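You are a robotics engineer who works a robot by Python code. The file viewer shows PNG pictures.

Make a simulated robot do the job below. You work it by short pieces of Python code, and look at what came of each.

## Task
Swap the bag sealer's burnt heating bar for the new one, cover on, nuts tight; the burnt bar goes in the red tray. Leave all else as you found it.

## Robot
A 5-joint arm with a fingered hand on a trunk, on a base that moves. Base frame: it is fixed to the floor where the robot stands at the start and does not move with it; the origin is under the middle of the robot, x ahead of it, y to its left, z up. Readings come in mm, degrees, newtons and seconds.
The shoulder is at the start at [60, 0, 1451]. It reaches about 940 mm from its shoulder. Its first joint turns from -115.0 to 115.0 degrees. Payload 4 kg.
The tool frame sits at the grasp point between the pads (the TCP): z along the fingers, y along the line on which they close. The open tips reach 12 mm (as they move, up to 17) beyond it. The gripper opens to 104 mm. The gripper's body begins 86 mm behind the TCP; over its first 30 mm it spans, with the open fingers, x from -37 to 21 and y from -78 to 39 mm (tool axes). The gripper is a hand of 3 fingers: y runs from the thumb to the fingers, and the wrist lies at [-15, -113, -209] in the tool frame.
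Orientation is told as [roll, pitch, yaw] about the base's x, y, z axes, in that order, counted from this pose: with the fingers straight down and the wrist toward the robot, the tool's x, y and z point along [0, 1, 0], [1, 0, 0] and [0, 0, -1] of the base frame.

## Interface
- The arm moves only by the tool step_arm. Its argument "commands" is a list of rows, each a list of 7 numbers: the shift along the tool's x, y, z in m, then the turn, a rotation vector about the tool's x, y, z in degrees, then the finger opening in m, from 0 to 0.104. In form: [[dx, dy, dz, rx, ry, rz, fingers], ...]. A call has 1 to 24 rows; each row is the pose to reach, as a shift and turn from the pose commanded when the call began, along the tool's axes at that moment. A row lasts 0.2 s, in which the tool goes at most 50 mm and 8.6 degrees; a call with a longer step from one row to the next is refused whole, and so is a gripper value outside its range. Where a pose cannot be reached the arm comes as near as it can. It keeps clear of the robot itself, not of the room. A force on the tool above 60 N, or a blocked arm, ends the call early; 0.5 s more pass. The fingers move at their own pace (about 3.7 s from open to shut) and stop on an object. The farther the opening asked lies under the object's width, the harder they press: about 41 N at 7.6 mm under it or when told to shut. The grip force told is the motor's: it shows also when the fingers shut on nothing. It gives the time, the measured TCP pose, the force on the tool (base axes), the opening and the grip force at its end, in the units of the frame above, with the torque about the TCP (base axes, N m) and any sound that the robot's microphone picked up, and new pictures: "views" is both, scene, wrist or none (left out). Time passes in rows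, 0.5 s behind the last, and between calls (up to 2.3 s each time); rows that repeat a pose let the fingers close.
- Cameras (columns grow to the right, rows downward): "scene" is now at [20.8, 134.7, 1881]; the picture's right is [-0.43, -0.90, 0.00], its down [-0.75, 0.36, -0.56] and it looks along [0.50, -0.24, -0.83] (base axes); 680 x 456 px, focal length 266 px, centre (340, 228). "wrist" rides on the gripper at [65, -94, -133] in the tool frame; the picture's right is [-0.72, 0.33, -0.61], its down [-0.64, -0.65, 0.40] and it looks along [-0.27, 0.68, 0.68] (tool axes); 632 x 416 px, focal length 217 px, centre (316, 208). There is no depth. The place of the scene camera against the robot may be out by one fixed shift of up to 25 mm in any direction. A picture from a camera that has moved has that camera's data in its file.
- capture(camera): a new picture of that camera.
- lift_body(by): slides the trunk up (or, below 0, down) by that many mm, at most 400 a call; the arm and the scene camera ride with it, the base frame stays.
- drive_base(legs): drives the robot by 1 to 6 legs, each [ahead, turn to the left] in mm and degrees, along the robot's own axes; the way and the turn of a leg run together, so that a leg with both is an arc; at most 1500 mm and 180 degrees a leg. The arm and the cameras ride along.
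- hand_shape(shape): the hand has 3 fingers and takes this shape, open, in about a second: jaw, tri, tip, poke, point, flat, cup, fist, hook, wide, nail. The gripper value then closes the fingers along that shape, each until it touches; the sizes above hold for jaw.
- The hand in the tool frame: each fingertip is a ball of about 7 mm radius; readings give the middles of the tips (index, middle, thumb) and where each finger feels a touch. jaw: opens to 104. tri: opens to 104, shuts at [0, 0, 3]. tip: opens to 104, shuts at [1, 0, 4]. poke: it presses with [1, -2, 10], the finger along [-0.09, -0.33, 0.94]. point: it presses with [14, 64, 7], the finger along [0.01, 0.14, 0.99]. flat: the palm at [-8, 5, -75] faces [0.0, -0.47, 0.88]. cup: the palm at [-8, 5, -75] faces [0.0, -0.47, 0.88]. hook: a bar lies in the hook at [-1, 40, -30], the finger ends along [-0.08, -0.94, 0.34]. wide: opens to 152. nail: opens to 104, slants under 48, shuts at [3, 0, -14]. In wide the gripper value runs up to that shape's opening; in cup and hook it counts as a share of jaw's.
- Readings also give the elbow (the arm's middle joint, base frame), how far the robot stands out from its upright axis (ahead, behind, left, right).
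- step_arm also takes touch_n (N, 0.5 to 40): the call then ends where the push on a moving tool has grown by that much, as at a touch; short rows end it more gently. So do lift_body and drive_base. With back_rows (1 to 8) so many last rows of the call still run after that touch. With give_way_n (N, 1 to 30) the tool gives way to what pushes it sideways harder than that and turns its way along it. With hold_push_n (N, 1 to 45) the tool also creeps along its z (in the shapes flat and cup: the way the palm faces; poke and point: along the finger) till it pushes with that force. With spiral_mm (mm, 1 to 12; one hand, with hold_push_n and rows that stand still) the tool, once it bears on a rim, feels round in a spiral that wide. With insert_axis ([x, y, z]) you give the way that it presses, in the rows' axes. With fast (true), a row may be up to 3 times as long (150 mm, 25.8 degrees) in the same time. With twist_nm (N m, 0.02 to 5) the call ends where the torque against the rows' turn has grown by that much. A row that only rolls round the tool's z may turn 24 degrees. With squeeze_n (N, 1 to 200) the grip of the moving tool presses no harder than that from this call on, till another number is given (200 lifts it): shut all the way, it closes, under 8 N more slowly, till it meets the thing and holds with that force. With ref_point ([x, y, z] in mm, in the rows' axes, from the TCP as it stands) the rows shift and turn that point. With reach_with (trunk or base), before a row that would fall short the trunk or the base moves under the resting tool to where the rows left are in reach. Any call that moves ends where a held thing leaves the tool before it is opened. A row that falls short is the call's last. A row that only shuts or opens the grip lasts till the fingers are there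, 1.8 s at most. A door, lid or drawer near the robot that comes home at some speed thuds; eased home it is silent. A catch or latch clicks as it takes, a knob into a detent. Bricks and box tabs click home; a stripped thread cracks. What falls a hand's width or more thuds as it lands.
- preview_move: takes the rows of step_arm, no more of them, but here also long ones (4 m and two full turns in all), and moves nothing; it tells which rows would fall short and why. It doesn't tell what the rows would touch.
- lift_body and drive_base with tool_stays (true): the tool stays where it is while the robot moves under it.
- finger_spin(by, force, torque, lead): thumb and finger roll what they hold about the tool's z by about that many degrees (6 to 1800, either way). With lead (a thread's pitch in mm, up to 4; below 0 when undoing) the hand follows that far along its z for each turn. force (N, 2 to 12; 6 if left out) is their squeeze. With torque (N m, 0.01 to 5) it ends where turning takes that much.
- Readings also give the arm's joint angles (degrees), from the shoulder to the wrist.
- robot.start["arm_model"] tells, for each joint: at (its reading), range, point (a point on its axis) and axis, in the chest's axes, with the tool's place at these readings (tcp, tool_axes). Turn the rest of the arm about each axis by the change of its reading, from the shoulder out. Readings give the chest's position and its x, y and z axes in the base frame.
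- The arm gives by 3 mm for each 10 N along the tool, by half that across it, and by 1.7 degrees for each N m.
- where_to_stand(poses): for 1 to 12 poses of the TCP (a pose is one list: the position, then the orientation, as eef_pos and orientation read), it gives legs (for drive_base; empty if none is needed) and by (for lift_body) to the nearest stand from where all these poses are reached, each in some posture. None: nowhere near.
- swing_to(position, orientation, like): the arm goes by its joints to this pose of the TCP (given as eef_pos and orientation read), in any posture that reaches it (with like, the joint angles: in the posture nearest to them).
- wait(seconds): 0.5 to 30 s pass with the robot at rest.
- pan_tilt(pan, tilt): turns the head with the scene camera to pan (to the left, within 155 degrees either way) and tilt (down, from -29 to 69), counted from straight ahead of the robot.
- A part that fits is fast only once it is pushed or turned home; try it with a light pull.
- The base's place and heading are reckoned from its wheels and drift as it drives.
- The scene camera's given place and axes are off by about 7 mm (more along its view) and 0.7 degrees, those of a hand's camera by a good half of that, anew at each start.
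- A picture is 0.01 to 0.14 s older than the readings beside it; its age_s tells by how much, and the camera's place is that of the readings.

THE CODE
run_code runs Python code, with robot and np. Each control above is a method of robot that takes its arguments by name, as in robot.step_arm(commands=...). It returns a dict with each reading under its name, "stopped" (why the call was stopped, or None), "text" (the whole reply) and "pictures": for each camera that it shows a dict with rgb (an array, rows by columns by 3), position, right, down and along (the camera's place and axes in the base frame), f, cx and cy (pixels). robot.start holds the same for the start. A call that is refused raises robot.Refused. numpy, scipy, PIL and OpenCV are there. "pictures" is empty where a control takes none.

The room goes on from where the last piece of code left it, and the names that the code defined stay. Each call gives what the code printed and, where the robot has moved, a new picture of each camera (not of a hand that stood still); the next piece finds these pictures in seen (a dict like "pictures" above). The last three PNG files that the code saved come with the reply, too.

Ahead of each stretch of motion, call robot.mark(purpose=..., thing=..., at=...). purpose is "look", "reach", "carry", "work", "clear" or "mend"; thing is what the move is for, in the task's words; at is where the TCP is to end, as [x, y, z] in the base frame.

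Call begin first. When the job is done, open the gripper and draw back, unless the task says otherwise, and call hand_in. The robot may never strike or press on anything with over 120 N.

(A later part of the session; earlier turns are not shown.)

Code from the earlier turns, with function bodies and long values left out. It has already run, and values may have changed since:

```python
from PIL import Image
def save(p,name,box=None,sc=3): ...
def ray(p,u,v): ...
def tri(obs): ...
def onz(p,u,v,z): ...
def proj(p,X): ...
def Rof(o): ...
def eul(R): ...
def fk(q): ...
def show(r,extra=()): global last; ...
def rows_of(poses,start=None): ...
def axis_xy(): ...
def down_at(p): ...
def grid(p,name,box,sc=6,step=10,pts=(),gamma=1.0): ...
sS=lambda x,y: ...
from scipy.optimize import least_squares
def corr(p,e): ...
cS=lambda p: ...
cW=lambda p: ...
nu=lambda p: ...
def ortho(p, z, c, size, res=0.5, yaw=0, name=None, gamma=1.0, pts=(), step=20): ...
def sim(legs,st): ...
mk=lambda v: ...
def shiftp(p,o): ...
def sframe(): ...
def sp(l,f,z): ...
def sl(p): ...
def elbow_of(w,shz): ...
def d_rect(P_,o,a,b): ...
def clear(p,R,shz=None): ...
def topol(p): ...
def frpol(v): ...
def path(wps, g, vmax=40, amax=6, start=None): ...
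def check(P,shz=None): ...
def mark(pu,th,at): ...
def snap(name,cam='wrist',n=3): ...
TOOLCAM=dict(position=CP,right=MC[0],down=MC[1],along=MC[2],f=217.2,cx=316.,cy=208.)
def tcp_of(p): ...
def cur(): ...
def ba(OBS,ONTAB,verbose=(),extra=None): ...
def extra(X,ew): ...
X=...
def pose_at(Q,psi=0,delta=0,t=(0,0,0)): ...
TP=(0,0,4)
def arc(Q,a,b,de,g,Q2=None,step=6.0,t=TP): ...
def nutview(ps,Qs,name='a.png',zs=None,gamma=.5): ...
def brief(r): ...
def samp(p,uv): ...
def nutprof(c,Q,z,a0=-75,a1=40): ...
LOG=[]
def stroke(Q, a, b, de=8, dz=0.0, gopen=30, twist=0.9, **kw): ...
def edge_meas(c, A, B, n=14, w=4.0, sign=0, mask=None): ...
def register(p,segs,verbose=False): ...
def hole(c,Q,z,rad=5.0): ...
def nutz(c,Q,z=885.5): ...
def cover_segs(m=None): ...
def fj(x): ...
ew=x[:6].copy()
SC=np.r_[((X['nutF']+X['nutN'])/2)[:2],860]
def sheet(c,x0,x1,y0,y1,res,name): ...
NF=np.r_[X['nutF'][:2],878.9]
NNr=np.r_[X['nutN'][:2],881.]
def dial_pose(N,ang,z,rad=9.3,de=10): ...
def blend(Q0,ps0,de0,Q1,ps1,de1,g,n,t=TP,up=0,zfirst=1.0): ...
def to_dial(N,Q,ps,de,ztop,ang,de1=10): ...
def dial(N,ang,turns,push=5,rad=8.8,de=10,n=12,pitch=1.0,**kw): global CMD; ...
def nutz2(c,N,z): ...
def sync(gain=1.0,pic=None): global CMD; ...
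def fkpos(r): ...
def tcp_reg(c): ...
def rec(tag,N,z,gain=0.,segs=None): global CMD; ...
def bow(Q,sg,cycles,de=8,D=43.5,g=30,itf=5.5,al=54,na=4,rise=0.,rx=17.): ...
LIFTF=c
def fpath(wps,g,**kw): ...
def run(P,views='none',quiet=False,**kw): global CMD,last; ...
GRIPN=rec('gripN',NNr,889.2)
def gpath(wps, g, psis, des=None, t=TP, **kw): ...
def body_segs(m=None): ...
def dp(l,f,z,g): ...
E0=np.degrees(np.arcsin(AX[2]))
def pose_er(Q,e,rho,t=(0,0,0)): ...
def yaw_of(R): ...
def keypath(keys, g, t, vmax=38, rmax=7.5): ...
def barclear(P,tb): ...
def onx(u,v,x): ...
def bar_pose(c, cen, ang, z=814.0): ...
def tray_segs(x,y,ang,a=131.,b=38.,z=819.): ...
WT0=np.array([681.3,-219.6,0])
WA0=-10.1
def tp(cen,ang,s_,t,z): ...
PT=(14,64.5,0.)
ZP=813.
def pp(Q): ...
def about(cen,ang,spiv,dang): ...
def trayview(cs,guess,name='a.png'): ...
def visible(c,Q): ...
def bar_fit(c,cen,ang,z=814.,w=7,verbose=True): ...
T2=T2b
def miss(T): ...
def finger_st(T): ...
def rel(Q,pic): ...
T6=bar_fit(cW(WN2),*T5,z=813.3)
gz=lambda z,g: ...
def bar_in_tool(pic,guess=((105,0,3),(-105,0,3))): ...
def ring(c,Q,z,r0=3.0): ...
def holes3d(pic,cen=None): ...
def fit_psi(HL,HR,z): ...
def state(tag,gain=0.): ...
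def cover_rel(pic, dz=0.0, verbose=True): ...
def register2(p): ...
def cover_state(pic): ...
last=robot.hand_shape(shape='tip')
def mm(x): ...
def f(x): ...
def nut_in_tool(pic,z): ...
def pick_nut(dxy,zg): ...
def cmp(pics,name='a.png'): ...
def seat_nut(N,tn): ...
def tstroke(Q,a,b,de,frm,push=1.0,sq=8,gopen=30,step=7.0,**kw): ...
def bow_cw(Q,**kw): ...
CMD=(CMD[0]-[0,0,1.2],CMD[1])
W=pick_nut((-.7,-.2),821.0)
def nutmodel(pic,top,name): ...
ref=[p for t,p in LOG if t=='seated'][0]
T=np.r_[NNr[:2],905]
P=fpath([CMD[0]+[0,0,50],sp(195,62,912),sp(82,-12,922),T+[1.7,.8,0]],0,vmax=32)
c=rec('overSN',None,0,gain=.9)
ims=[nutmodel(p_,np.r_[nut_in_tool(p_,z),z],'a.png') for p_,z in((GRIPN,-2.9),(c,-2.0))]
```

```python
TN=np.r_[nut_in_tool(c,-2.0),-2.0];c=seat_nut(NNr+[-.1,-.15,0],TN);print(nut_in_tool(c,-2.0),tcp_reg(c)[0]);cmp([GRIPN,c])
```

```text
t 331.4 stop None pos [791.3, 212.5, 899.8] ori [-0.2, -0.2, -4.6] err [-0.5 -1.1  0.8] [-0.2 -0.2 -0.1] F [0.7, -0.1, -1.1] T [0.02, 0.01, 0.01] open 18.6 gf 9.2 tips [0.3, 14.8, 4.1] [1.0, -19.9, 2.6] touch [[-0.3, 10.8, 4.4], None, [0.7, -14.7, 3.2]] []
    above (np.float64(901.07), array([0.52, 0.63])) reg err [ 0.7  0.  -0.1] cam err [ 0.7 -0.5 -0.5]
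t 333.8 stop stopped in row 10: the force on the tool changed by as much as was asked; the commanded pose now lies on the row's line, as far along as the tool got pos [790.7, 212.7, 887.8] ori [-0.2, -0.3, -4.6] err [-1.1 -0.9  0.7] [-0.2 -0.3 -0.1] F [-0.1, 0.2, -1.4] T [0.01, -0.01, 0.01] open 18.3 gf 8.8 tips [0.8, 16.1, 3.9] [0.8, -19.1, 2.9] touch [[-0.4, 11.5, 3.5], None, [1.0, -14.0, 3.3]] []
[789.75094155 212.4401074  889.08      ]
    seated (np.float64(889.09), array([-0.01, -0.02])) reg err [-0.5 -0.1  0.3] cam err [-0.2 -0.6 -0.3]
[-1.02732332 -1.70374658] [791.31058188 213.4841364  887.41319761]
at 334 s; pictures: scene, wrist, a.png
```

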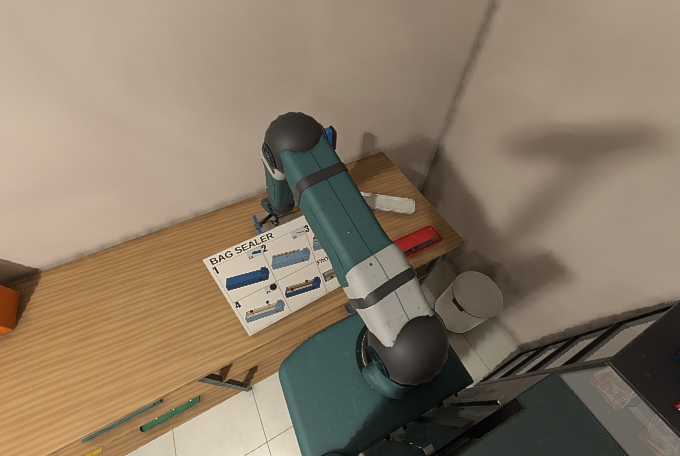

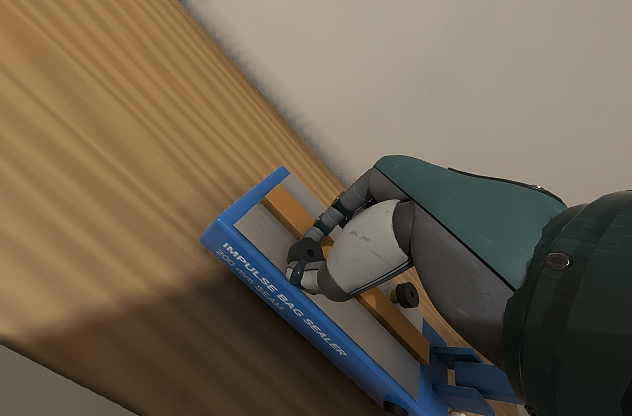

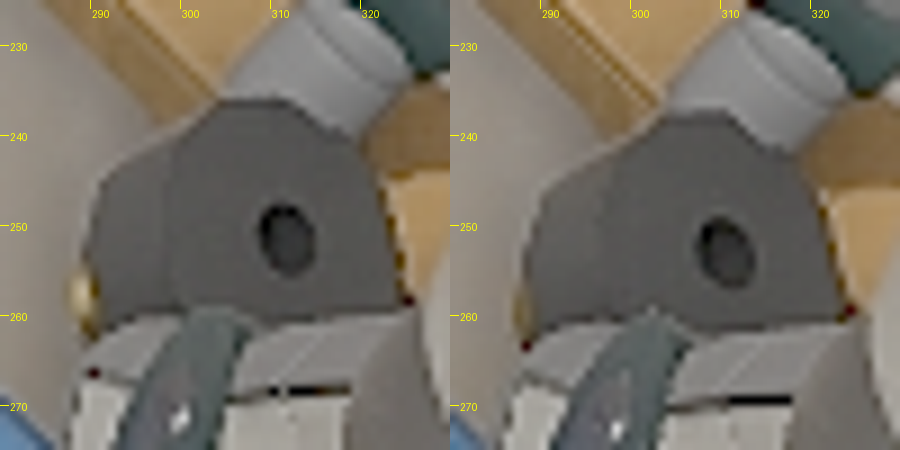

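```python
tq=np.r_[TN[:2],4];Qe=CMD[0]+CMD[1]@tq-[0,0,1.4]
mark('work','near nut',pose_at(Qe,-11,0,tq)[0])
P=[(*pose_at(Qe,0,0,tq),0)]+arc(Qe,0,-11,0,0,step=2.8,t=tq);check(P)
r=run(P,squeeze_n=5);c1=rec('e1',NNr,889,gain=.2);print(nutprof(c,NNr,889)[1:3],nutprof(c1,NNr,889)[1:3])
Qs=np.r_[NNr[:2],883.8]
if np.hypot(*nutz(c1,NNr,889)[1])<.6:
    for i in range(3):
        r=tstroke(Qs,19,-11,.5,-11,push=1.2,step=6);c=rec('e3',NNr,888.8,gain=.2);print(nutprof(c,NNr,888.8)[1:3])
cmp([c1,c])
```

```text
7 rows; min clearance sheet/lever/wall [ 12. 164. 158.]
t 335.7 stop None pos [791.0, 212.9, 887.0] ori [8.3, -0.2, -16.3] err [-0.8  0.3  1.2] [-0.2 -0.2  0.1] F [0.9, 0.1, 2.1] T [-0.02, 0.05, 0.03] open 20.8 gf 4.7 tips [0.8, 16.1, 3.9] [-0.4, -19.9, 3.2] touch [[-0.6, 10.9, 3.9], None, [0.5, -14.0, 2.5]] []
    e1 (np.float64(889.02), array([-0.11, -0.13])) reg err [-0.3  0.5  0.6] cam err [1.3 0.1 1.3]
(np.float64(16.09786763380164), np.float64(0.23880331470758961)) (np.float64(13.897438136591505), np.float64(0.3694726014092012))
14 rows; min clearance sheet/lever/wall [ 12. 164. 158.]
t 340.3 stop None pos [789.2, 212.8, 888.2] ori [8.1, 0.5, -16.4] err [-0.5  0.8  1.6] [-0.2  0.1  0.1] F [2.7, 0.4, 2.3] T [0.0, -0.02, 0.0] open 22.3 gf 8.1 tips [-1.1, 17.2, 4.6] [0.4, -18.8, 2.2] touch [[-1.6, 14.1, 3.9], None, [-1.1, -12.8, 1.7]] []
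    e3 (np.float64(889.1), array([-0.15, -0.17])) reg err [0.2 0.5 1.3] cam err [1.5 0.3 1.5]
(np.float64(18.9386429958563), np.float64(0.5700543307763122))
14 rows; min clearance sheet/lever/wall [ 13. 164. 159.]
t 344.7 stop None pos [788.7, 212.1, 887.4] ori [8.1, 0.5, -16.4] err [-1.   0.1  0.8] [-0.2  0.1  0.1] F [2.4, 2.0, 0.9] T [-0.01, -0.02, 0.06] open 21.3 gf 7.9 tips [-1.1, 17.2, 4.6] [-0.7, -16.8, 2.9] touch [[-0.6, 12.9, 4.2], None, [-2.3, -12.1, 3.0]] []
    e3 (np.float64(888.89), array([-0.13, -0.14])) reg err [-0.1  0.5  0.6] cam err [-0.2  1.2 -0.3]
(np.float64(18.504939708340473), np.float64(0.5797011204931903))
14 rows; min clearance sheet/lever/wall [ 13. 164. 159.]
t 349.5 stop None pos [788.6, 210.9, 886.4] ori [8.1, 0.2, -16.3] err [-1.1 -1.1 -0.2] [-0.3 -0.2  0.2] F [3.2, 1.6, 3.6] T [-0.03, -0.02, 0.02] open 22.9 gf 8.2 tips [1.4, 17.3, 4.3] [0.6, -18.2, 3.6] touch [[0.0, 13.1, 4.1], None, [1.5, -13.0, 2.9]] []
    e3 (np.float64(888.74), array([-0.2 , -0.23])) reg err [-0.2 -0.8  0.2] cam err [ 0.6 -2.5 -0.3]
(np.float64(14.07293530418169), np.float64(0.6250653637637693))
at 349 s; pictures: scene, wrist, a.png
```

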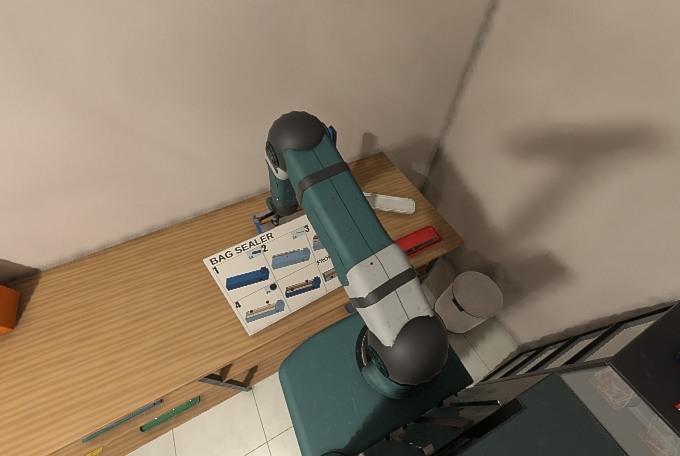

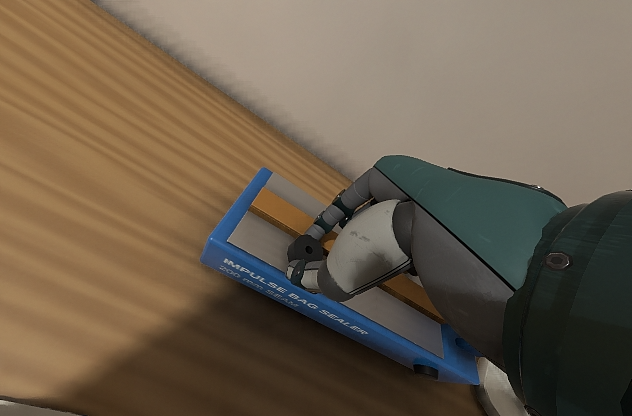

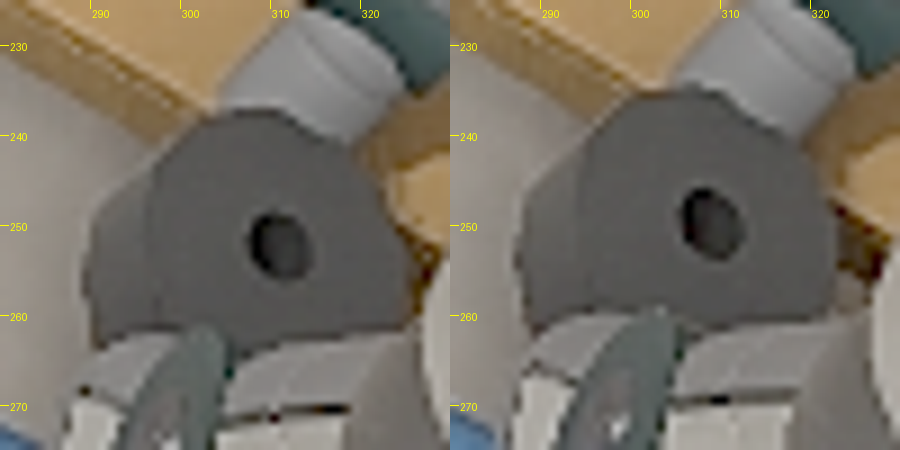

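```python
Qr=np.r_[NNr[:2],883.2];zc=888.75;kw=dict(de=1.5,D=41.5,g=28,al=52);check(bow_cw(Qr,**kw))
r=run([(*CMD,28)]+blend(Qs-[0,0,1],-11,.5,Qr,0,1.5,28,2),quiet=True)
for i in range(4):
    r=run(bow_cw(Qr,**kw));c=rec('t',NNr,zc-.8,gain=.4);z2,off=nutz(c,NNr,zc-.8);dz=zc-z2;zc=z2
    if dz<.3 or zc<886.3 or r['stopped']: break
grid(c,'a.png',(260,200,360,300),7,10,pts=[X['nutN']],gamma=.55)
```

```text
24 rows; min clearance sheet/lever/wall [ 13. 154. 143.]
t 356.3 stop None pos [786.4, 197.1, 887.9] ori [-0.2, 1.7, -6.0] err [-2.3 -0.1  0.7] [-0.2  0.2  0.1] F [-0.2, 0.0, -0.5] T [0.0, 0.02, -0.02] open 25.4 gf 0.2 tips [0.3, 16.8, 3.4] [0.0, -22.0, 3.1] touch None []
    t (np.float64(887.91), array([-0.12, -0.18])) reg err [-1.2 -0.2  0.3] cam err [-1.4 -0.5  0.4]
t 361.6 stop None pos [787.8, 197.6, 889.4] ori [0.0, 1.3, -6.2] err [-0.9  0.4  2.2] [-0.  -0.2 -0.1] F [0.0, 0.3, -0.9] T [0.01, 0.0, -0.03] open 26.2 gf 0.0 tips [0.2, 17.9, 4.2] [0.0, -22.0, 3.1] touch None []
    t (np.float64(887.02), array([-0.08, -0.12])) reg err [ 0.7 -0.6  0.9] cam err [ 0.9 -1.5  1.1]
t 366.9 stop None pos [787.8, 196.5, 886.4] ori [-0.3, 1.7, -6.0] err [-0.9 -0.7 -0.8] [-0.3  0.2  0.1] F [0.2, -0.9, -0.2] T [0.01, 0.01, 0.01] open 26.2 gf 0.1 tips [0.2, 17.9, 4.2] [0.0, -22.0, 3.1] touch None []
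    t (np.float64(886.08), array([-0.09, -0.14])) reg err [-0.8 -0.9 -0.8] cam err [-0.5 -1.8 -1.7]
at 367 s; pictures: scene, wrist, a.png
```

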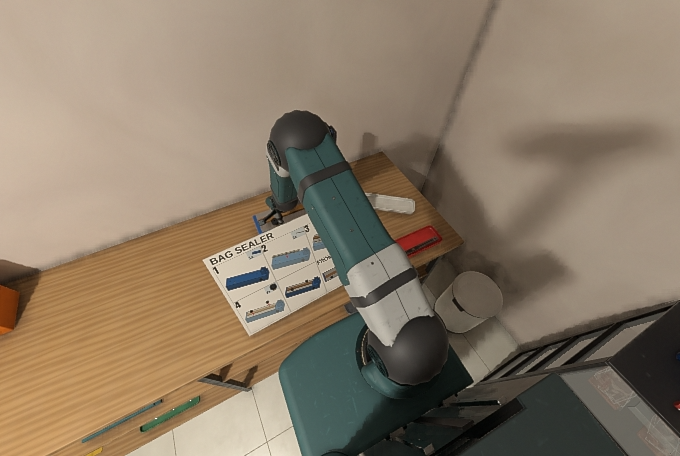

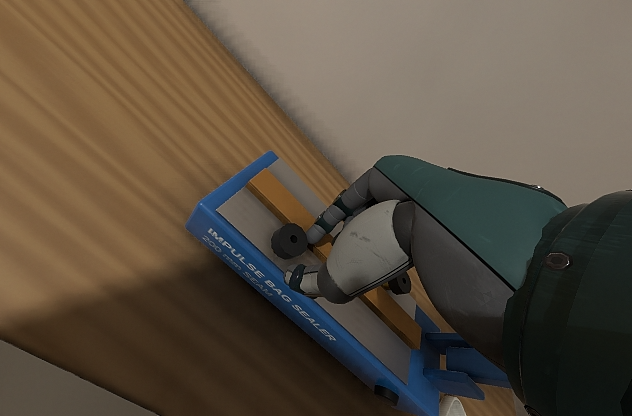

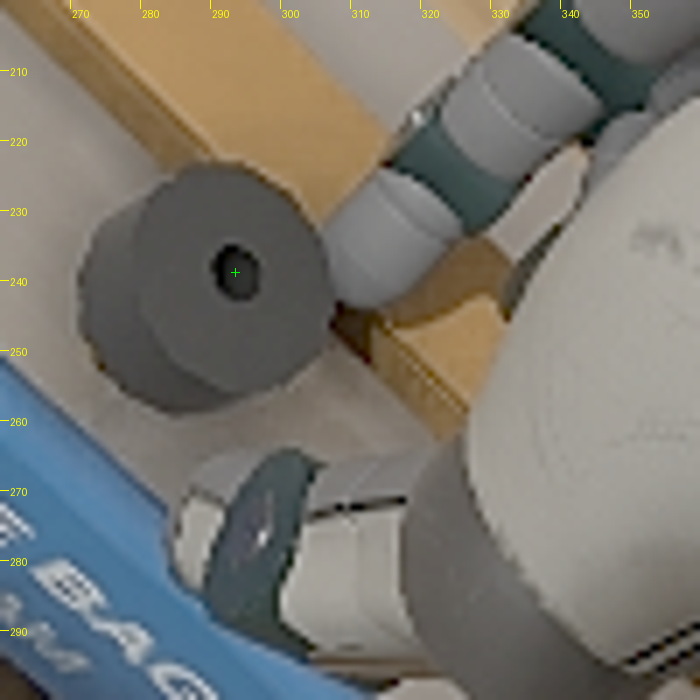

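```python
def nutphase(c,N,z):
    Q=hole(c,N,z);d=Q-c['position'][:2];va=np.degrees(np.arctan2(d[1],d[0]));rr=np.arange(11.3,14.6,.05);rows_=[]
    for j,(zz,a0,a1) in enumerate(((z,-80,80),(z-13.,105,255))):
        an=np.radians(va+np.arange(a0,a1,1.5));Pw=np.stack([Q[0]+np.outer(np.cos(an),rr),Q[1]+np.outer(np.sin(an),rr),np.full((len(an),len(rr)),zz)],-1)
        I=samp(c,proj(c,Pw.reshape(-1,3)).reshape(len(an),len(rr),2)).mean(-1);lo=I[:,:8].mean(1);hi=I[:,-8:].mean(1)
        for a,i_,l_,h_ in zip(an,I,lo,hi):
            if h_-l_>18: rows_.append((j,a,rr[0]+.05*(1-np.clip((i_-l_)/(h_-l_),0,1)).sum()))
    j,a,re=np.array(rows_).T
    A=np.c_[np.cos(12*a),np.sin(12*a),*[(j==k)*f_ for k in (0,1) for f_ in (np.ones(len(a)),np.cos(a),np.sin(a))]]
    x=least_squares(lambda x:np.r_[A@x+12.9-re,.05*x[2:]],np.zeros(8),loss='soft_l1',f_scale=.1).x
    return round(np.degrees(np.arctan2(x[1],x[0]))/12%30,1),round(np.hypot(*x[:2]),2),len(a)
for t,p_ in LOG:
    if t in('k0','k1','k2','k3','left'): print(t,nutphase(register(p_,cover_segs()),NF,885.9))
print('now',nutphase(c,NNr,886.1))
Qt=np.r_[NNr[:2],882.6];p,R=CMD
def tighten(first):
    global c
    P=first;P=P+[(*P[-1][:2],0)]*3;check(P);run(P,squeeze_n=17);c=rec('m0',NNr,886.1,gain=.3);print('     phase',nutphase(c,NNr,886.1))
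    P=arc(Qt,19,-11,.5,0,step=3);P+=[P[-1]]*2;r=run(P,twist_nm=.3);c=rec('m1',NNr,886.1);print('     phase',nutphase(c,NNr,886.1));return r
mark('work','near nut',pose_at(Qt,-11,.5,TP)[0])
r=tighten(blend(p+R@np.array(TP),0,1.5,Qt,0,.5,28,2)+arc(Qt,0,19,.5,28,step=7))
```

```text
k0 (np.float64(17.8), np.float64(0.23), 145)
k1 (np.float64(18.7), np.float64(0.14), 166)
k2 (np.float64(20.8), np.float64(0.23), 155)
k3 (np.float64(15.5), np.float64(0.15), 164)
left (np.float64(15.9), np.float64(0.16), 156)
now (np.float64(19.0), np.float64(0.17), 178)
9 rows; min clearance sheet/lever/wall [ 12. 162. 158.]
t 370.0 stop None pos [788.6, 214.5, 887.0] ori [-14.9, 0.5, 15.9] err [-1.   0.9  0.5] [-0.  -0.  -0.1] F [-0.6, -1.15, 0.49] T [0.0, -0.03, 0.0] open 20.3 gf 16.7 tips [1.0, 15.9, 4.0] [-0.4, -17.3, 2.8] touch [[1.2, 11.6, 4.1], None, [-0.1, -12.5, 3.1]] []
    m0 (np.float64(886.09), array([-0.15, -0.26])) reg err [0.2 0.8 0.3] cam err [ 1.1  0.3 -0.5]
     phase (np.float64(20.2), np.float64(0.14), 110)
t 373.3 stop None pos [789.1, 211.6, 886.8] ori [8.1, 0.3, -16.1] err [-0.6 -0.4  0.2] [-0.3 -0.1  0.4] F [1.87, 1.5, 0.27] T [-0.08, -0.03, 0.1] open 20.5 gf 17.1 tips [1.5, 16.3, 3.9] [0.2, -17.0, 3.3] touch [[0.8, 13.5, 4.1], None, [-1.0, -12.4, 2.5]] []
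    m1 (np.float64(885.92), array([-0.17, -0.19])) reg err [ 0.2  0.5 -0.5] cam err [ 0.2 -0.1 -0.6]
     phase (np.float64(22.4), np.float64(0.27), 95)
at 373 s; pictures: scene, wrist
```

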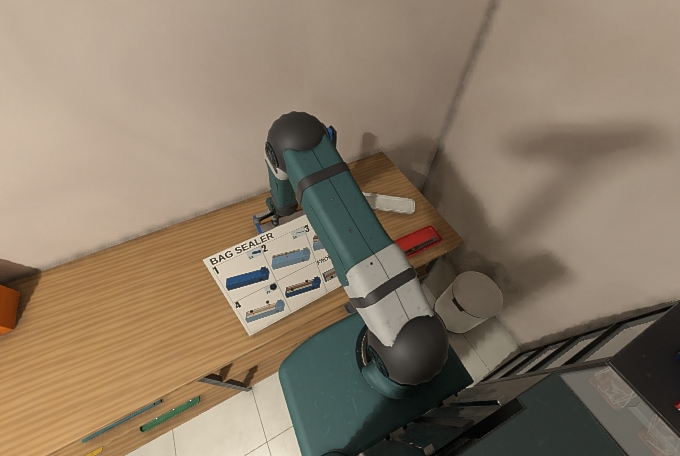

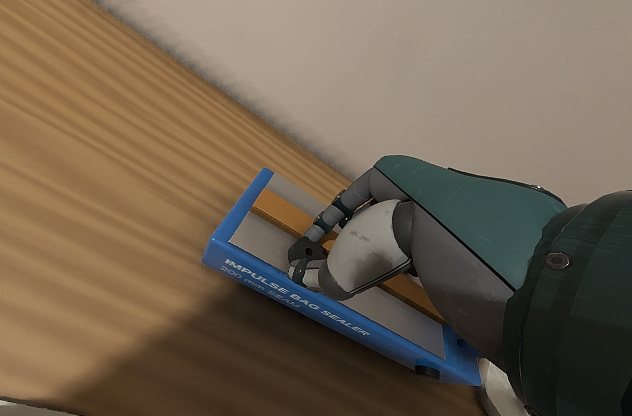

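```python
def tighten2(sq=18):
    global c
    P=[(*CMD,30)]+arc(Qt,-11,19,.5,30,step=8);P=P+[(*P[-1][:2],0)]*3;run(P,squeeze_n=sq);c=rec('m0',NNr,886.,gain=.3);print('     phase',nutphase(c,NNr,886.))
    for a,b in ((19,4),(4,-11)):
        P=arc(Qt,a,b,.5,0,step=3.3);r=run(P,twist_nm=.3);c=rec('m1',NNr,886.);print('     phase',nutphase(c,NNr,886.))
        if r['stopped']: break
    return r
r=tighten2()
```

```text
t 377.4 stop None pos [790.2, 214.0, 886.5] ori [-15.0, 0.6, 16.1] err [0.6 0.4 0. ] [-0.2  0.1  0.2] F [0.27, 0.9, 0.06] T [-0.03, 0.02, 0.0] open 22.3 gf 8.3 tips [0.1, 16.4, 3.3] [-0.5, -18.9, 3.4] touch [[-0.6, 12.1, 4.2], None, [-1.5, -13.6, 3.4]] []
    m0 (np.float64(886.07), array([-0.19, -0.33])) reg err [ 0.3  0.8 -0. ] cam err [ 0.7 -0.3 -0.4]
     phase (np.float64(24.1), np.float64(0.02), 114)
t 379.2 stop None pos [790.8, 215.1, 885.6] ori [-3.1, 0.6, 0.0] err [ 0.9  2.3 -1. ] [-0.1  0.1  0.3] F [1.4, 6.1, -0.3] T [0.02, 0.0, 0.14] open 20.4 gf 17.4 tips [-0.2, 15.9, 3.9] [-1.2, -17.4, 2.2] touch [[-1.4, 12.6, 4.2], None, [-2.9, -13.0, 2.1]] []
    m1 (np.float64(885.99), array([-0.09, -0.11])) reg err [ 0.8  2.4 -0.6] cam err [ 0.5  1.  -1.4]
     phase (np.float64(15.0), np.float64(0.1), 110)
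t 380.8 stop None pos [789.8, 215.4, 887.4] ori [8.0, 0.5, -15.8] err [0.1 3.4 0.8] [-0.3  0.1  0.8] F [3.7, 7.2, 0.1] T [0.03, -0.04, 0.2] open 19.8 gf 18.1 tips [-0.2, 15.9, 3.9] [-1.8, -17.3, 2.5] touch [[-1.2, 12.6, 2.5], None, [-3.0, -13.1, 1.7]] []
    m1 (np.float64(886.02), array([-0.23, -0.24])) reg err [ 1.5  3.1 -0.4] cam err [1.2 3.3 0.4]
     phase (np.float64(7.6), np.float64(0.19), 93)
at 381 s; pictures: scene, wrist
```

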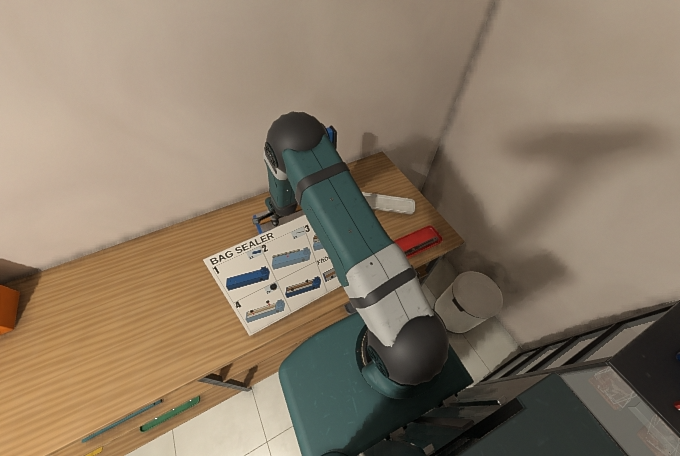

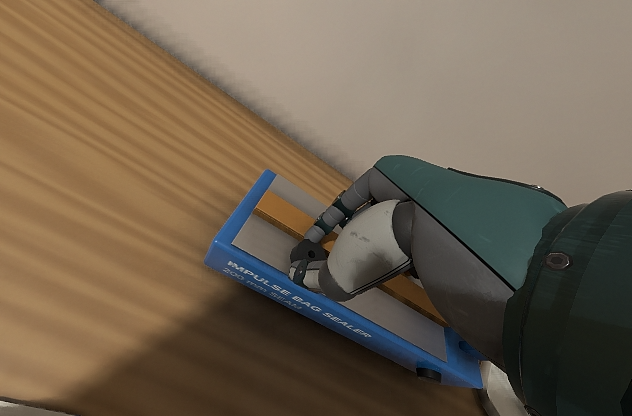

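```python
P=[(*CMD,31)]+arc(Qt,-11,12,.5,31,step=8);P=P+[(*P[-1][:2],0)]*4;run(P,squeeze_n=26);c=rec('m0',NNr,886.,gain=.3);print('     phase',nutphase(c,NNr,886.))
P=arc(Qt,12,-8,.5,0,step=3);P+=[P[-1]]*2;r=run(P,twist_nm=.28);c=rec('m1',NNr,886.);print('     phase',nutphase(c,NNr,886.),eul(CMD[1]));print(r['text'][-160:])
```

```text
t 385.4 stop None pos [788.7, 212.8, 886.9] ori [-9.3, 0.5, 8.5] err [-1.1 -0.4  0.4] [-0.2 -0.   0.3] F [-0.64, -0.91, 0.23] T [-0.02, -0.07, -0.01] open 18.4 gf 26.1 tips [0.4, 16.9, 4.1] [0.6, -16.8, 2.6] touch [[-0.7, 12.9, 4.0], None, [0.2, -11.8, 3.5]] []
    m0 (np.float64(885.99), array([-0.07, -0.1 ])) reg err [-0.4  0.4 -0.2] cam err [-0.2  0.8 -1.8]
     phase (np.float64(6.4), np.float64(0.21), 99)
t 388.3 stop None pos [789.2, 216.1, 886.6] ori [5.8, 0.3, -12.8] err [-0.6  3.9  0. ] [-0.2 -0.1  0.5] F [0.87, 8.31, -0.13] T [-0.01, -0.06, 0.14] open 17.4 gf 26.0 tips [3.0, 15.9, 3.9] [2.2, -14.2, 1.2] touch [[-0.7, 12.2, 3.0], None, [0.7, -10.9, 1.9]] []
    m1 (np.float64(886.03), array([0.2 , 0.22])) reg err [ 0.6  4.  -0.7] cam err [ 1.6  2.8 -0.8]
     phase (np.float64(5.9), np.float64(0.19), 90) [  6.00857136   0.5        -13.24992373]

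chest position: [136.8, 259.6, 1265.9]
chest axes: [[0.9757, -0.2192, -0.0003], [0.2192, 0.9757, -0.0009], [0.0004, 0.0008, 1.0]]
head pan, tilt: [-25.4, 56.1]
at 388 s; pictures: scene, wrist
```

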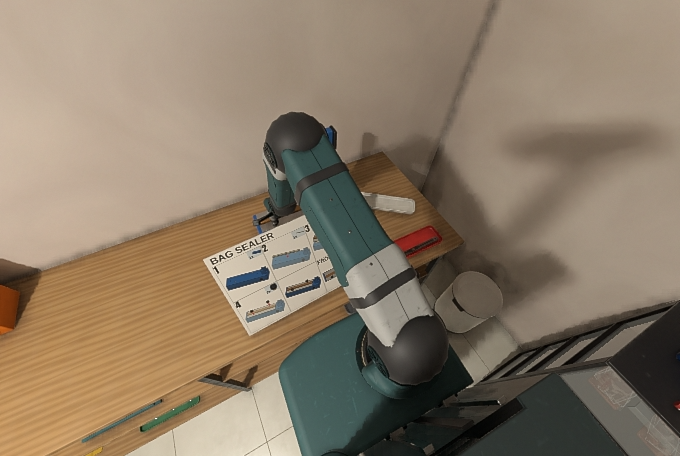

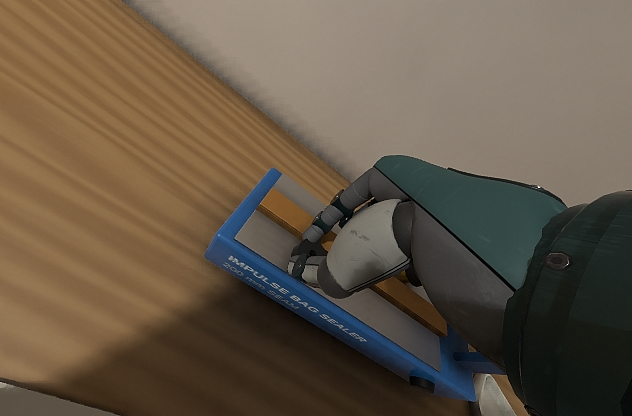

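```python
mark('clear','near nut',sp(30,-10,950))
P=[(*CMD,38),(*CMD,38)]+blend(Qt,-8,.5,Qt+[2,0,18],-4,.5,38,2)+blend(Qt+[2,0,18],-4,.5,sp(35,-12,946),0,0,38,3);check(P)
r=run(P);c=rec('done',NNr,886,gain=.8);print('far',nutz(c,NF,886),nutphase(c,NNr,886),nutphase(c,NF,886))
grid(c,'a.png',(120,150,420,400),4,20,gamma=.6)
T4=(np.r_[T6[0][:2],0],41.75)
A1=tp(*T4,95,56,862);EP=E0+8
keys=[(CMD[0]+CMD[1]@np.array(PT),E0,0),(frpol([np.radians(-8),640,1070]),E0,0),(frpol([np.radians(-13),545,1115]),E0,0),(frpol([np.radians(-31),520,1112]),E0+2,0),(frpol([np.radians(-39),565,1010]),EP,0),(A1,EP,0)]
P=keypath(keys,20,PT,vmax=40);check(P);print(topol(A1)*[57.3,1,1],[tuple(int(v) for v in clear(p,R)[:2]) for p,R,g in P],clear(*pp(A1-[0,0,49])[:2]));print(robot.preview_move(commands=rows_of(P[:24],CMD))['text'][:200])
```

```text
7 rows; min clearance sheet/lever/wall [ 16. 138. 141.]
t 391.6 stop None pos [800.3, 178.1, 951.4] ori [0.1, 0.3, -7.6] err [-2.1 -0.9  1.4] [0.1 0.3 0.1] F [-0.8, 0.2, 0.2] T [-0.03, 0.02, -0.02] open 40.1 gf 0.0 tips [0.1, 26.1, 4.2] [0.5, -26.9, 1.9] touch None []
    done (np.float64(886.72), array([-0.08, -0.13])) reg err [-0.8  0.1  1.4] cam err [-0.7  0.1  1.1]
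far (np.float64(888.47), array([-6.23, -3.38])) (np.float64(7.6), np.float64(0.19), 147) (np.float64(5.7), np.float64(0.68), 19)
19 rows; min clearance sheet/lever/wall [  3.  86. 143.]
[-36.42200362 607.84174717 862.        ] [(65, 137), (84, 134), (88, 130), (70, 120), (51, 113), (42, 112), (50, 109), (57, 92), (65, 86), (62, 96), (77, 113), (87, 124), (85, 131), (84, 134), (71, 130), (36, 124), (8, 114), (3, 102), (8, 95)] (np.float64(29.0), np.float64(95.0), np.float64(272.0))
every row is in reach
fingertips at the last pose, as now bent (base frame): [[646.0, -102.0, 863.0], [624.0, -94.0, 918.0], [606.0, -69.0, 871.0]]
at 392 s; pictures: scene, wrist, a.png
```

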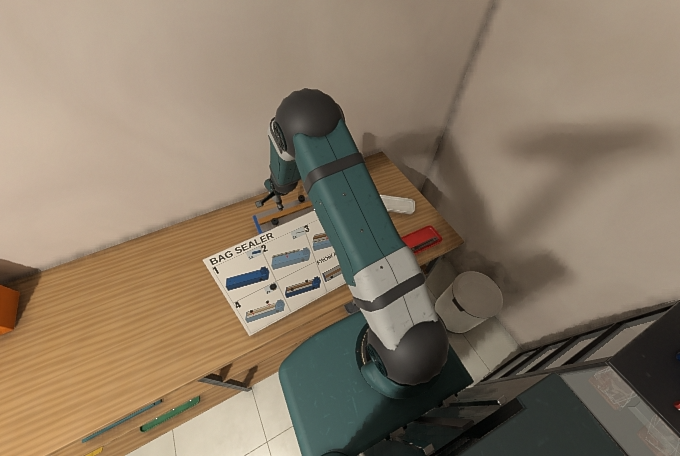

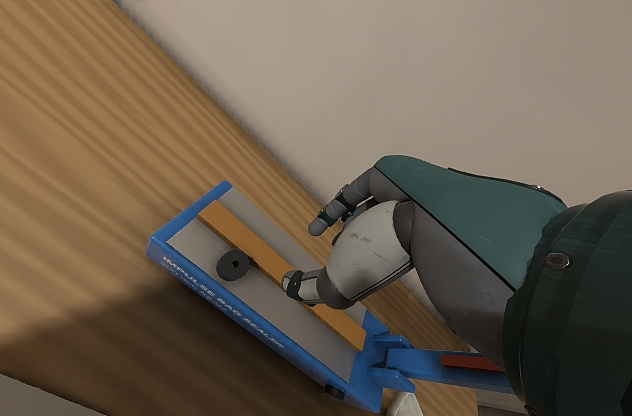

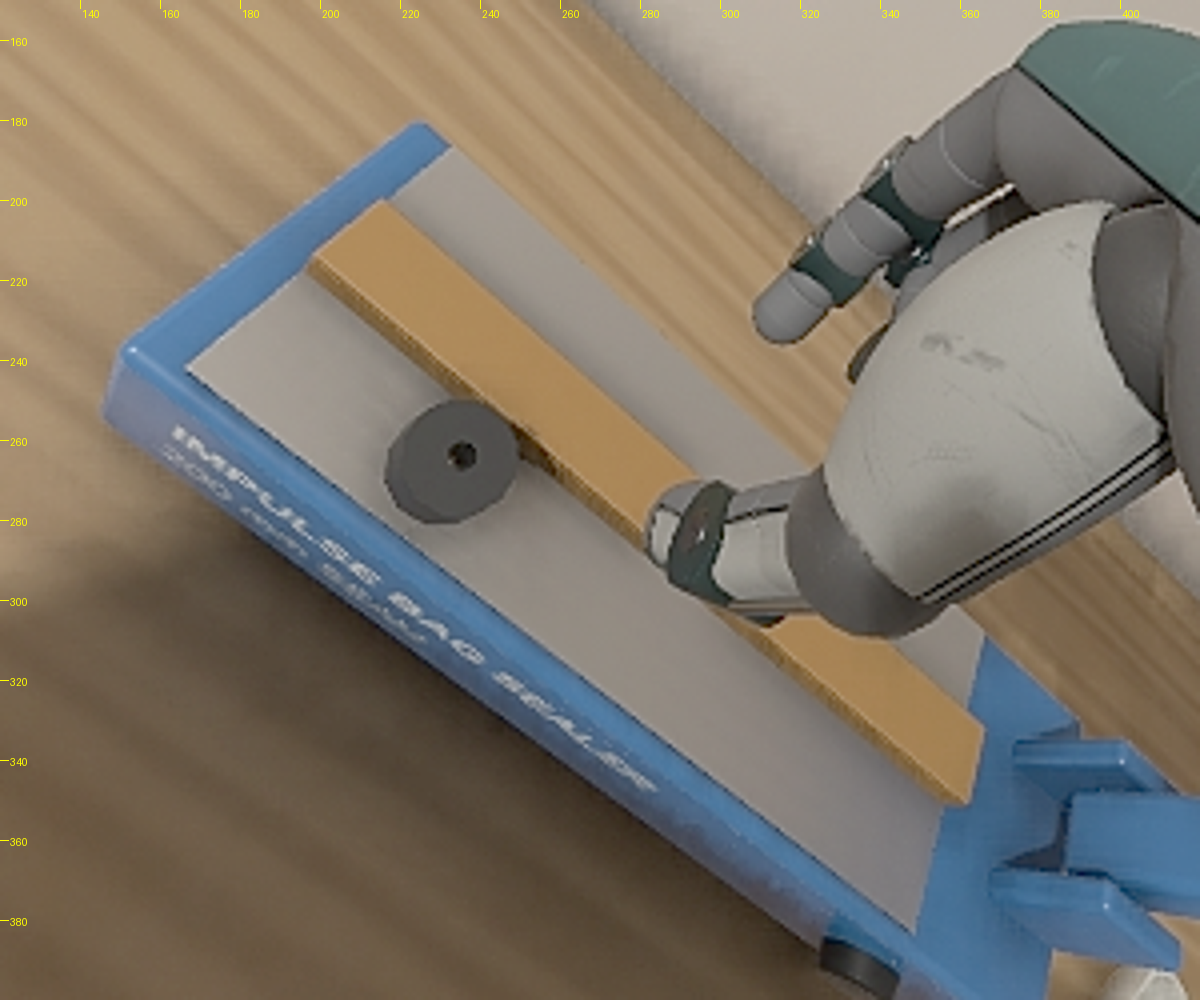

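```python
A1=tp(*T4,70,54,850)
keys[-2]=(frpol([np.radians(-42),570,1005]),EP,0);keys[-1]=(A1,EP,0)
P=keypath(keys,20,PT,vmax=40);check(P);print(clear(*pp(A1-[0,0,37])[:2]))
mark('reach','tray of the new heating bar',pp(A1-[0,0,37])[0]);r=run(P);WE1=snap('WE1');last=robot.hand_shape(shape='point')
def tray_fit(c,cen,ang,w=5):
    x=np.array([cen[0],cen[1],ang])
    for ww in (w,2.5):
        M=[(i,(P_-A)@(B-A)/((B-A)@(B-A)),u,nm) for i,(A,B,n) in enumerate(tray_segs(*x,a=131,b=37.5,z=818)) for P_,u,nm in edge_meas(c,A,B,n,ww)]
        def f(y):
            S_=tray_segs(*y,a=131,b=37.5,z=818);return np.r_[[(proj(c,S_[i][0]+t*(S_[i][1]-S_[i][0]))-u)@nm for i,t,u,nm in M],(y-x)*.02]
        x=least_squares(f,x,loss='soft_l1',f_scale=.5).x
    print('   tray',x.round(1),np.bincount([m[0] for m in M]));return np.array([x[0],x[1],0]),x[2]
TE=tray_fit(cW(WE1),*T4);trayview([cW(WE1),cS(snap('SE1','scene'))],TE)
```

```text
20 rows; min clearance sheet/lever/wall [ 20.  86. 143.]
(np.float64(31.0), np.float64(120.0), np.float64(286.0))
t 396.0 stop None pos [610.9, -102.4, 857.9] ori [-0.2, 8.2, -41.2] err [ 1.6 -1.8 -1.1] [-0.   0.3  0.4] F [0.5, -0.6, -0.1] T [-0.05, 0.02, 0.0] open 21.5 gf 0.0 tips [0.1, 16.7, 3.1] [-0.4, -18.2, 2.6] touch None []
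   tray [ 650.4 -217.9   42.7] [4 5 6]
at 398 s; pictures: scene, wrist, a.png
```

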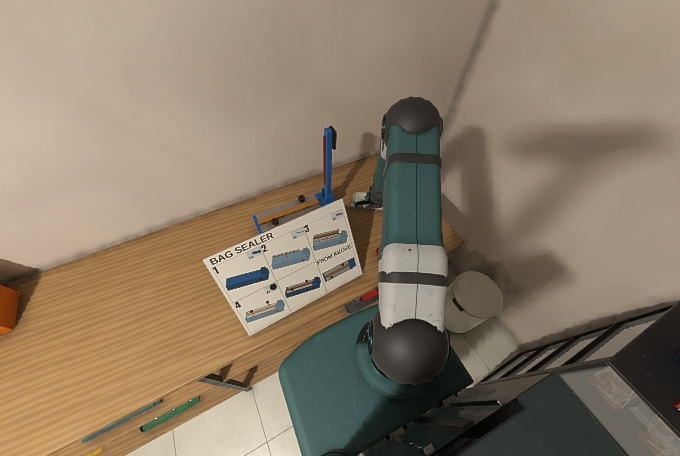

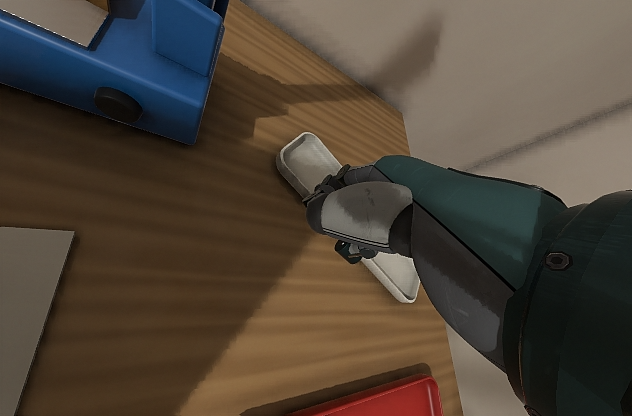

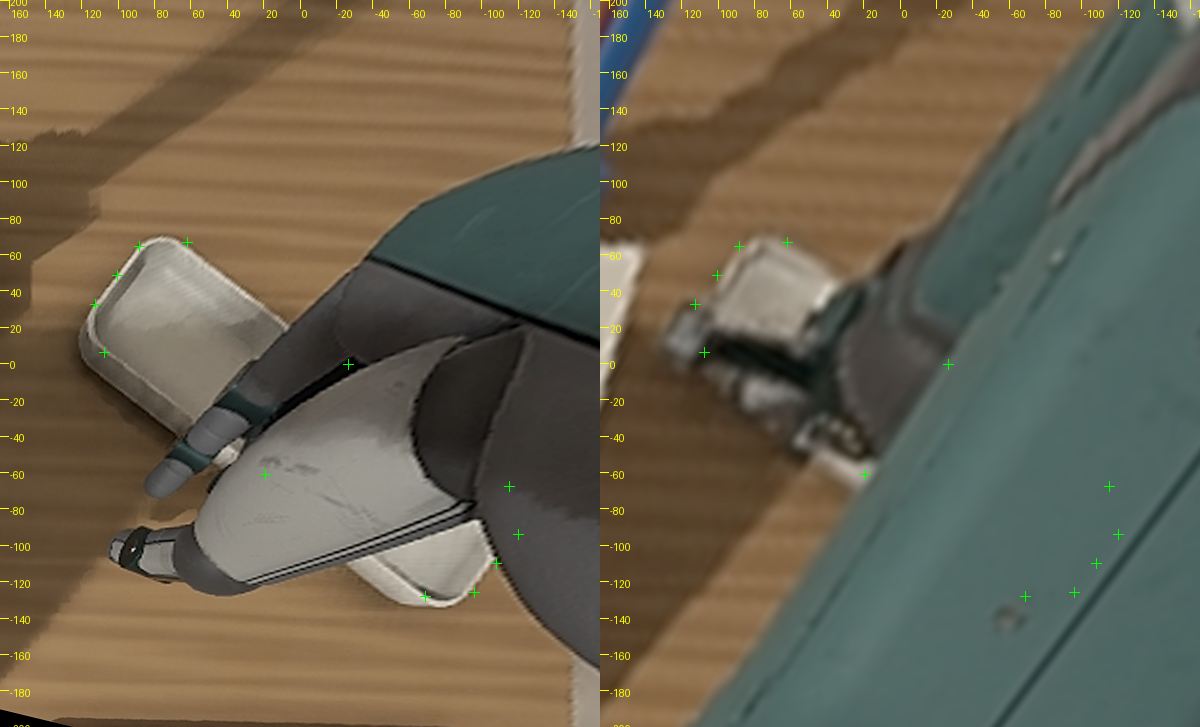

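```python
print(CMD, EP,E0,ZP,TE,T4,T2,WT0,WA0,PT)
print(CMD[0]+CMD[1]@np.array(PT))
```

```text
(array([ 609.34675875, -100.60126554,  858.97666501]), array([[ 0.66290779,  0.74141474, -0.10419905],
       [ 0.74870105, -0.65645642,  0.09225893],
       [ 0.        , -0.1391731 , -0.99026807]])) 60.996619399460826 52.996619399460826 813.0 (array([ 650.38369802, -217.89699138,    0.        ]), np.float64(42.71514875887078)) (array([ 650.18231236, -219.35970471,    0.        ]), 41.75) (array([ 682.19362765, -282.16216818,    0.        ]), np.float64(15.158403012882092)) [ 681.3 -219.6    0. ] -10.1 (14, 64.5, 0.0)
[ 666.44871865 -132.46088984  850.        ]
at 398 s; pictures: none, as the robot has not moved
```

```python
w=snap('wr0');s=snap('sr0','scene')
Tn=tray_fit(cW(w),*TE);tray_fit(cS(s),*TE)
trayview([cW(w),cS(s)],Tn)
print(finger_st(Tn))
Image.fromarray(s['rgb']).resize((1360,912),Image.LANCZOS).save('b.png')
for sp in (-125,-135,-150):
    print(sp,about(*TE,sp,-27.5))
print(about(np.array(WT0),WA0,125,25.2))
```

```text
tray [ 650.3 -218.    42.7] [4 4 6]
   tray [ 650.4 -217.9   42.7] []
(np.float64(69.90714747066644), np.float64(51.890319888362114))
-125 (array([ 679.16018203, -269.88569622,    0.        ]), np.float64(15.215148758870782))
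-135 (array([ 681.46230075, -274.04479261,    0.        ]), np.float64(15.215148758870782))
-150 (array([ 684.91547883, -280.28343719,    0.        ]), np.float64(15.215148758870782))
(array([ 683.67881864, -274.08390434,    0.        ]), 15.1)
at 398 s; pictures: a.png, b.png
```

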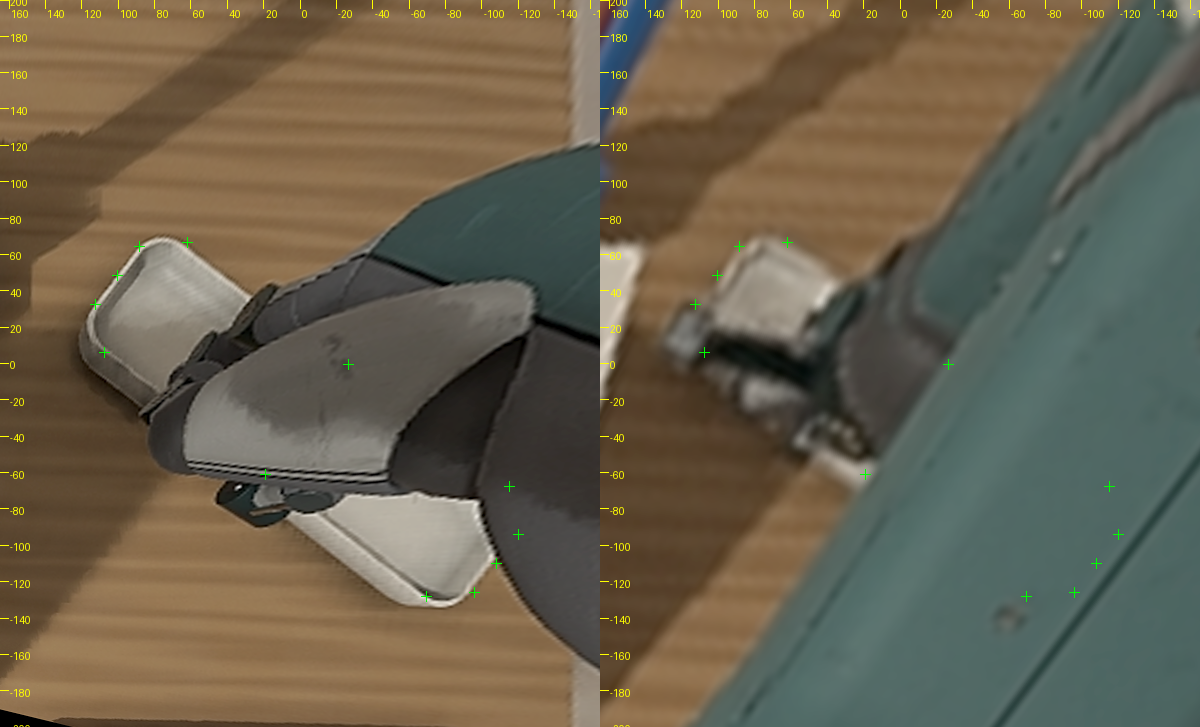

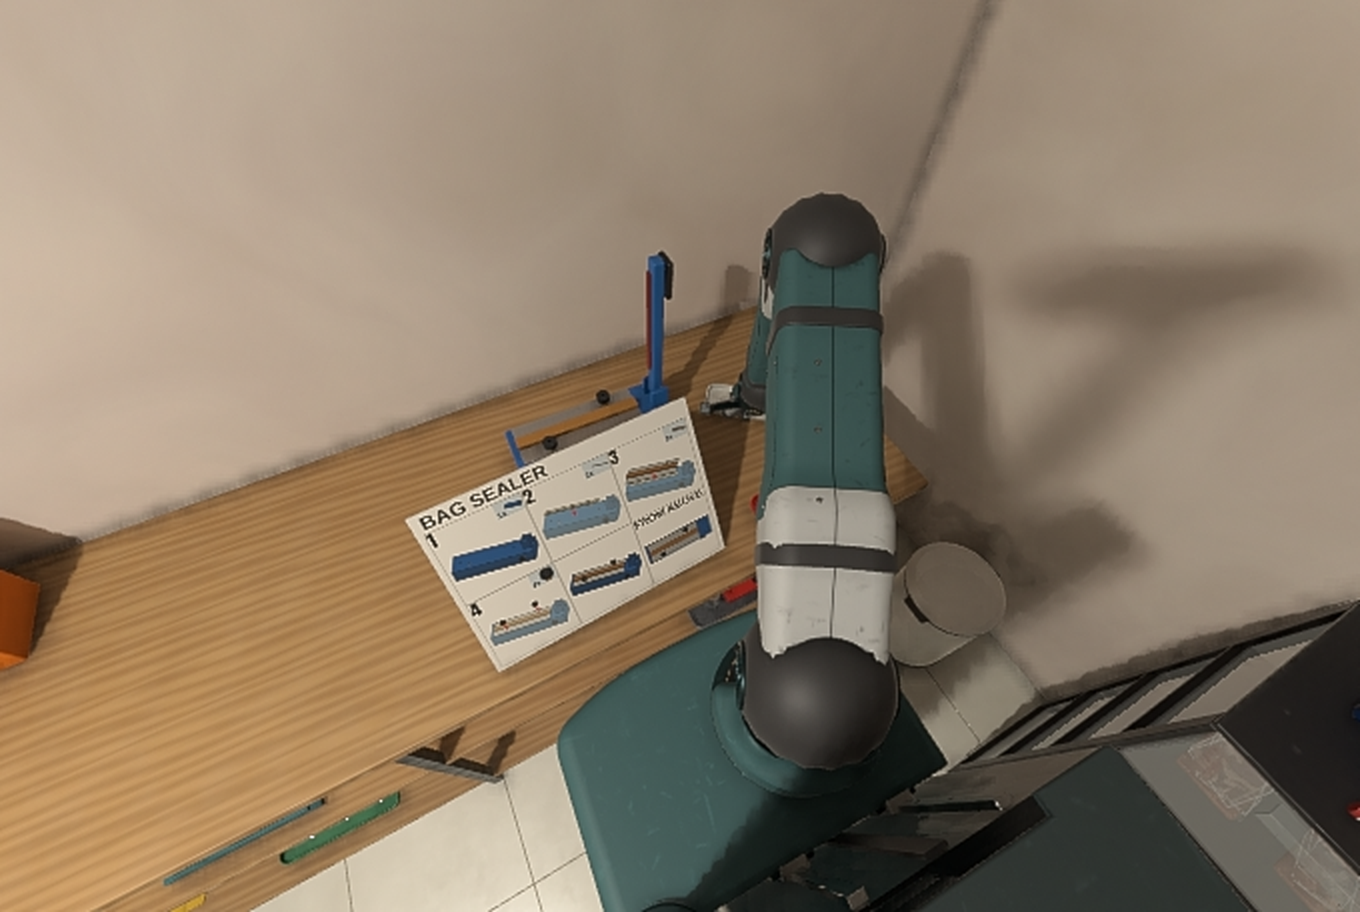

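```python
TE=Tn
P=[pp(tp(*TE,71,53,840)),pp(tp(*TE,73,53,824)),pp(tp(*TE,75,51,ZP+1)),pp(tp(*TE,76,46,ZP))]
P+=[pp(tp(*about(*TE,-135,-a),76,43,ZP)) for a in np.arange(2,20.1,2)]
Pall=P+[pp(tp(*about(*TE,-135,-a),76,43,ZP)) for a in (22,24,26,27.5)]
check(Pall)
print(robot.preview_move(commands=rows_of(Pall,CMD))['text'])
```

```text
Traceback (most recent call last):
  File "code108", line 5, in <module>
    check(Pall)
    ~~~~~^^^^^^
  File "code16", line 42, in check
    def check(P,shz=None): print(len(P),'rows; min clearance sheet/lever/wall',np.min([clear(p,R,shz) for p,R,g in P],axis=0))
                                                                                       ~~~~~^^^^^^^^^
  File "code16", line 24, in clear
    dl=d_rect(P_,sp(-160,0,860),sp(-185,0,860)-sp(-160,0,860),np.array([0,0,330.]))-rr-14
                 ~~^^^^^^^^^^^^
TypeError: 'int' object is not callable
at 398 s; pictures: none, as the robot has not moved
```

```python
def sp(l,f,z): Lv,Fv=sframe();return np.array([SC[0],SC[1],z])+l*Lv+f*Fv
check(Pall)
print(robot.preview_move(commands=rows_of(Pall,CMD))['text'])
```

```text
18 rows; min clearance sheet/lever/wall [ 21.  71. 196.]
every row is in reach
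fingertips at the last pose, as now bent (base frame): [[744.0, -213.0, 812.0], [682.0, -189.0, 877.0], [728.0, -192.0, 843.0]]
at 398 s; pictures: scene, wrist
```

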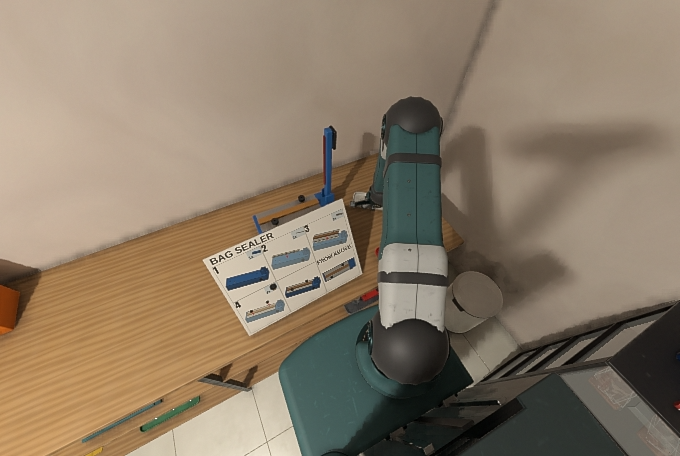

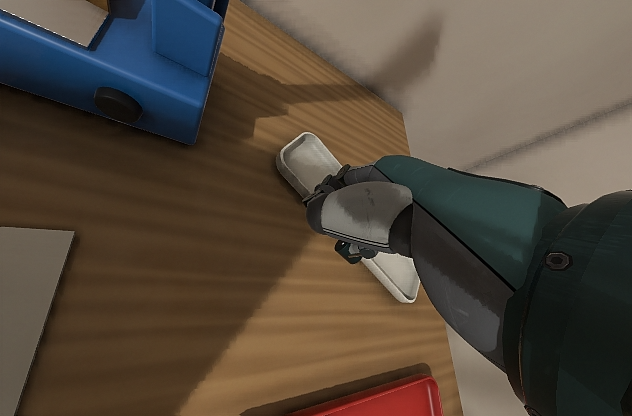

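```python
mark('work','tray of the new heating bar',P[-1][0]); r=run(P,touch_n=5)
wpic=snap('wr1')
Tg=about(*TE,-135,-20.5)
Ta=tray_fit(cW(wpic),*Tg,w=8)
trayview([cW(wpic)],Ta);print(Tg,finger_st(Ta))
```

```text
t 402.8 stop None pos [673.4, -157.4, 821.3] ori [-0.2, 8.2, -41.2] err [ 1.3 -0.9 -0.7] [-0.   0.3  0.4] F [-1.0, 0.1, -0.7] T [-0.03, 0.0, 0.02] open 96.2 gf 0.1 tips [13.7, 61.9, -0.3] [17.8, 31.0, -27.0] touch None []
   tray [ 678.2 -260.5   23.6] [8 1 6 5]
(array([ 676.1238196 , -258.54084223,    0.        ]), np.float64(22.237219132585118)) (np.float64(75.57913688537698), np.float64(45.6855784319944))
at 403 s; pictures: scene, wrist, a.png
```

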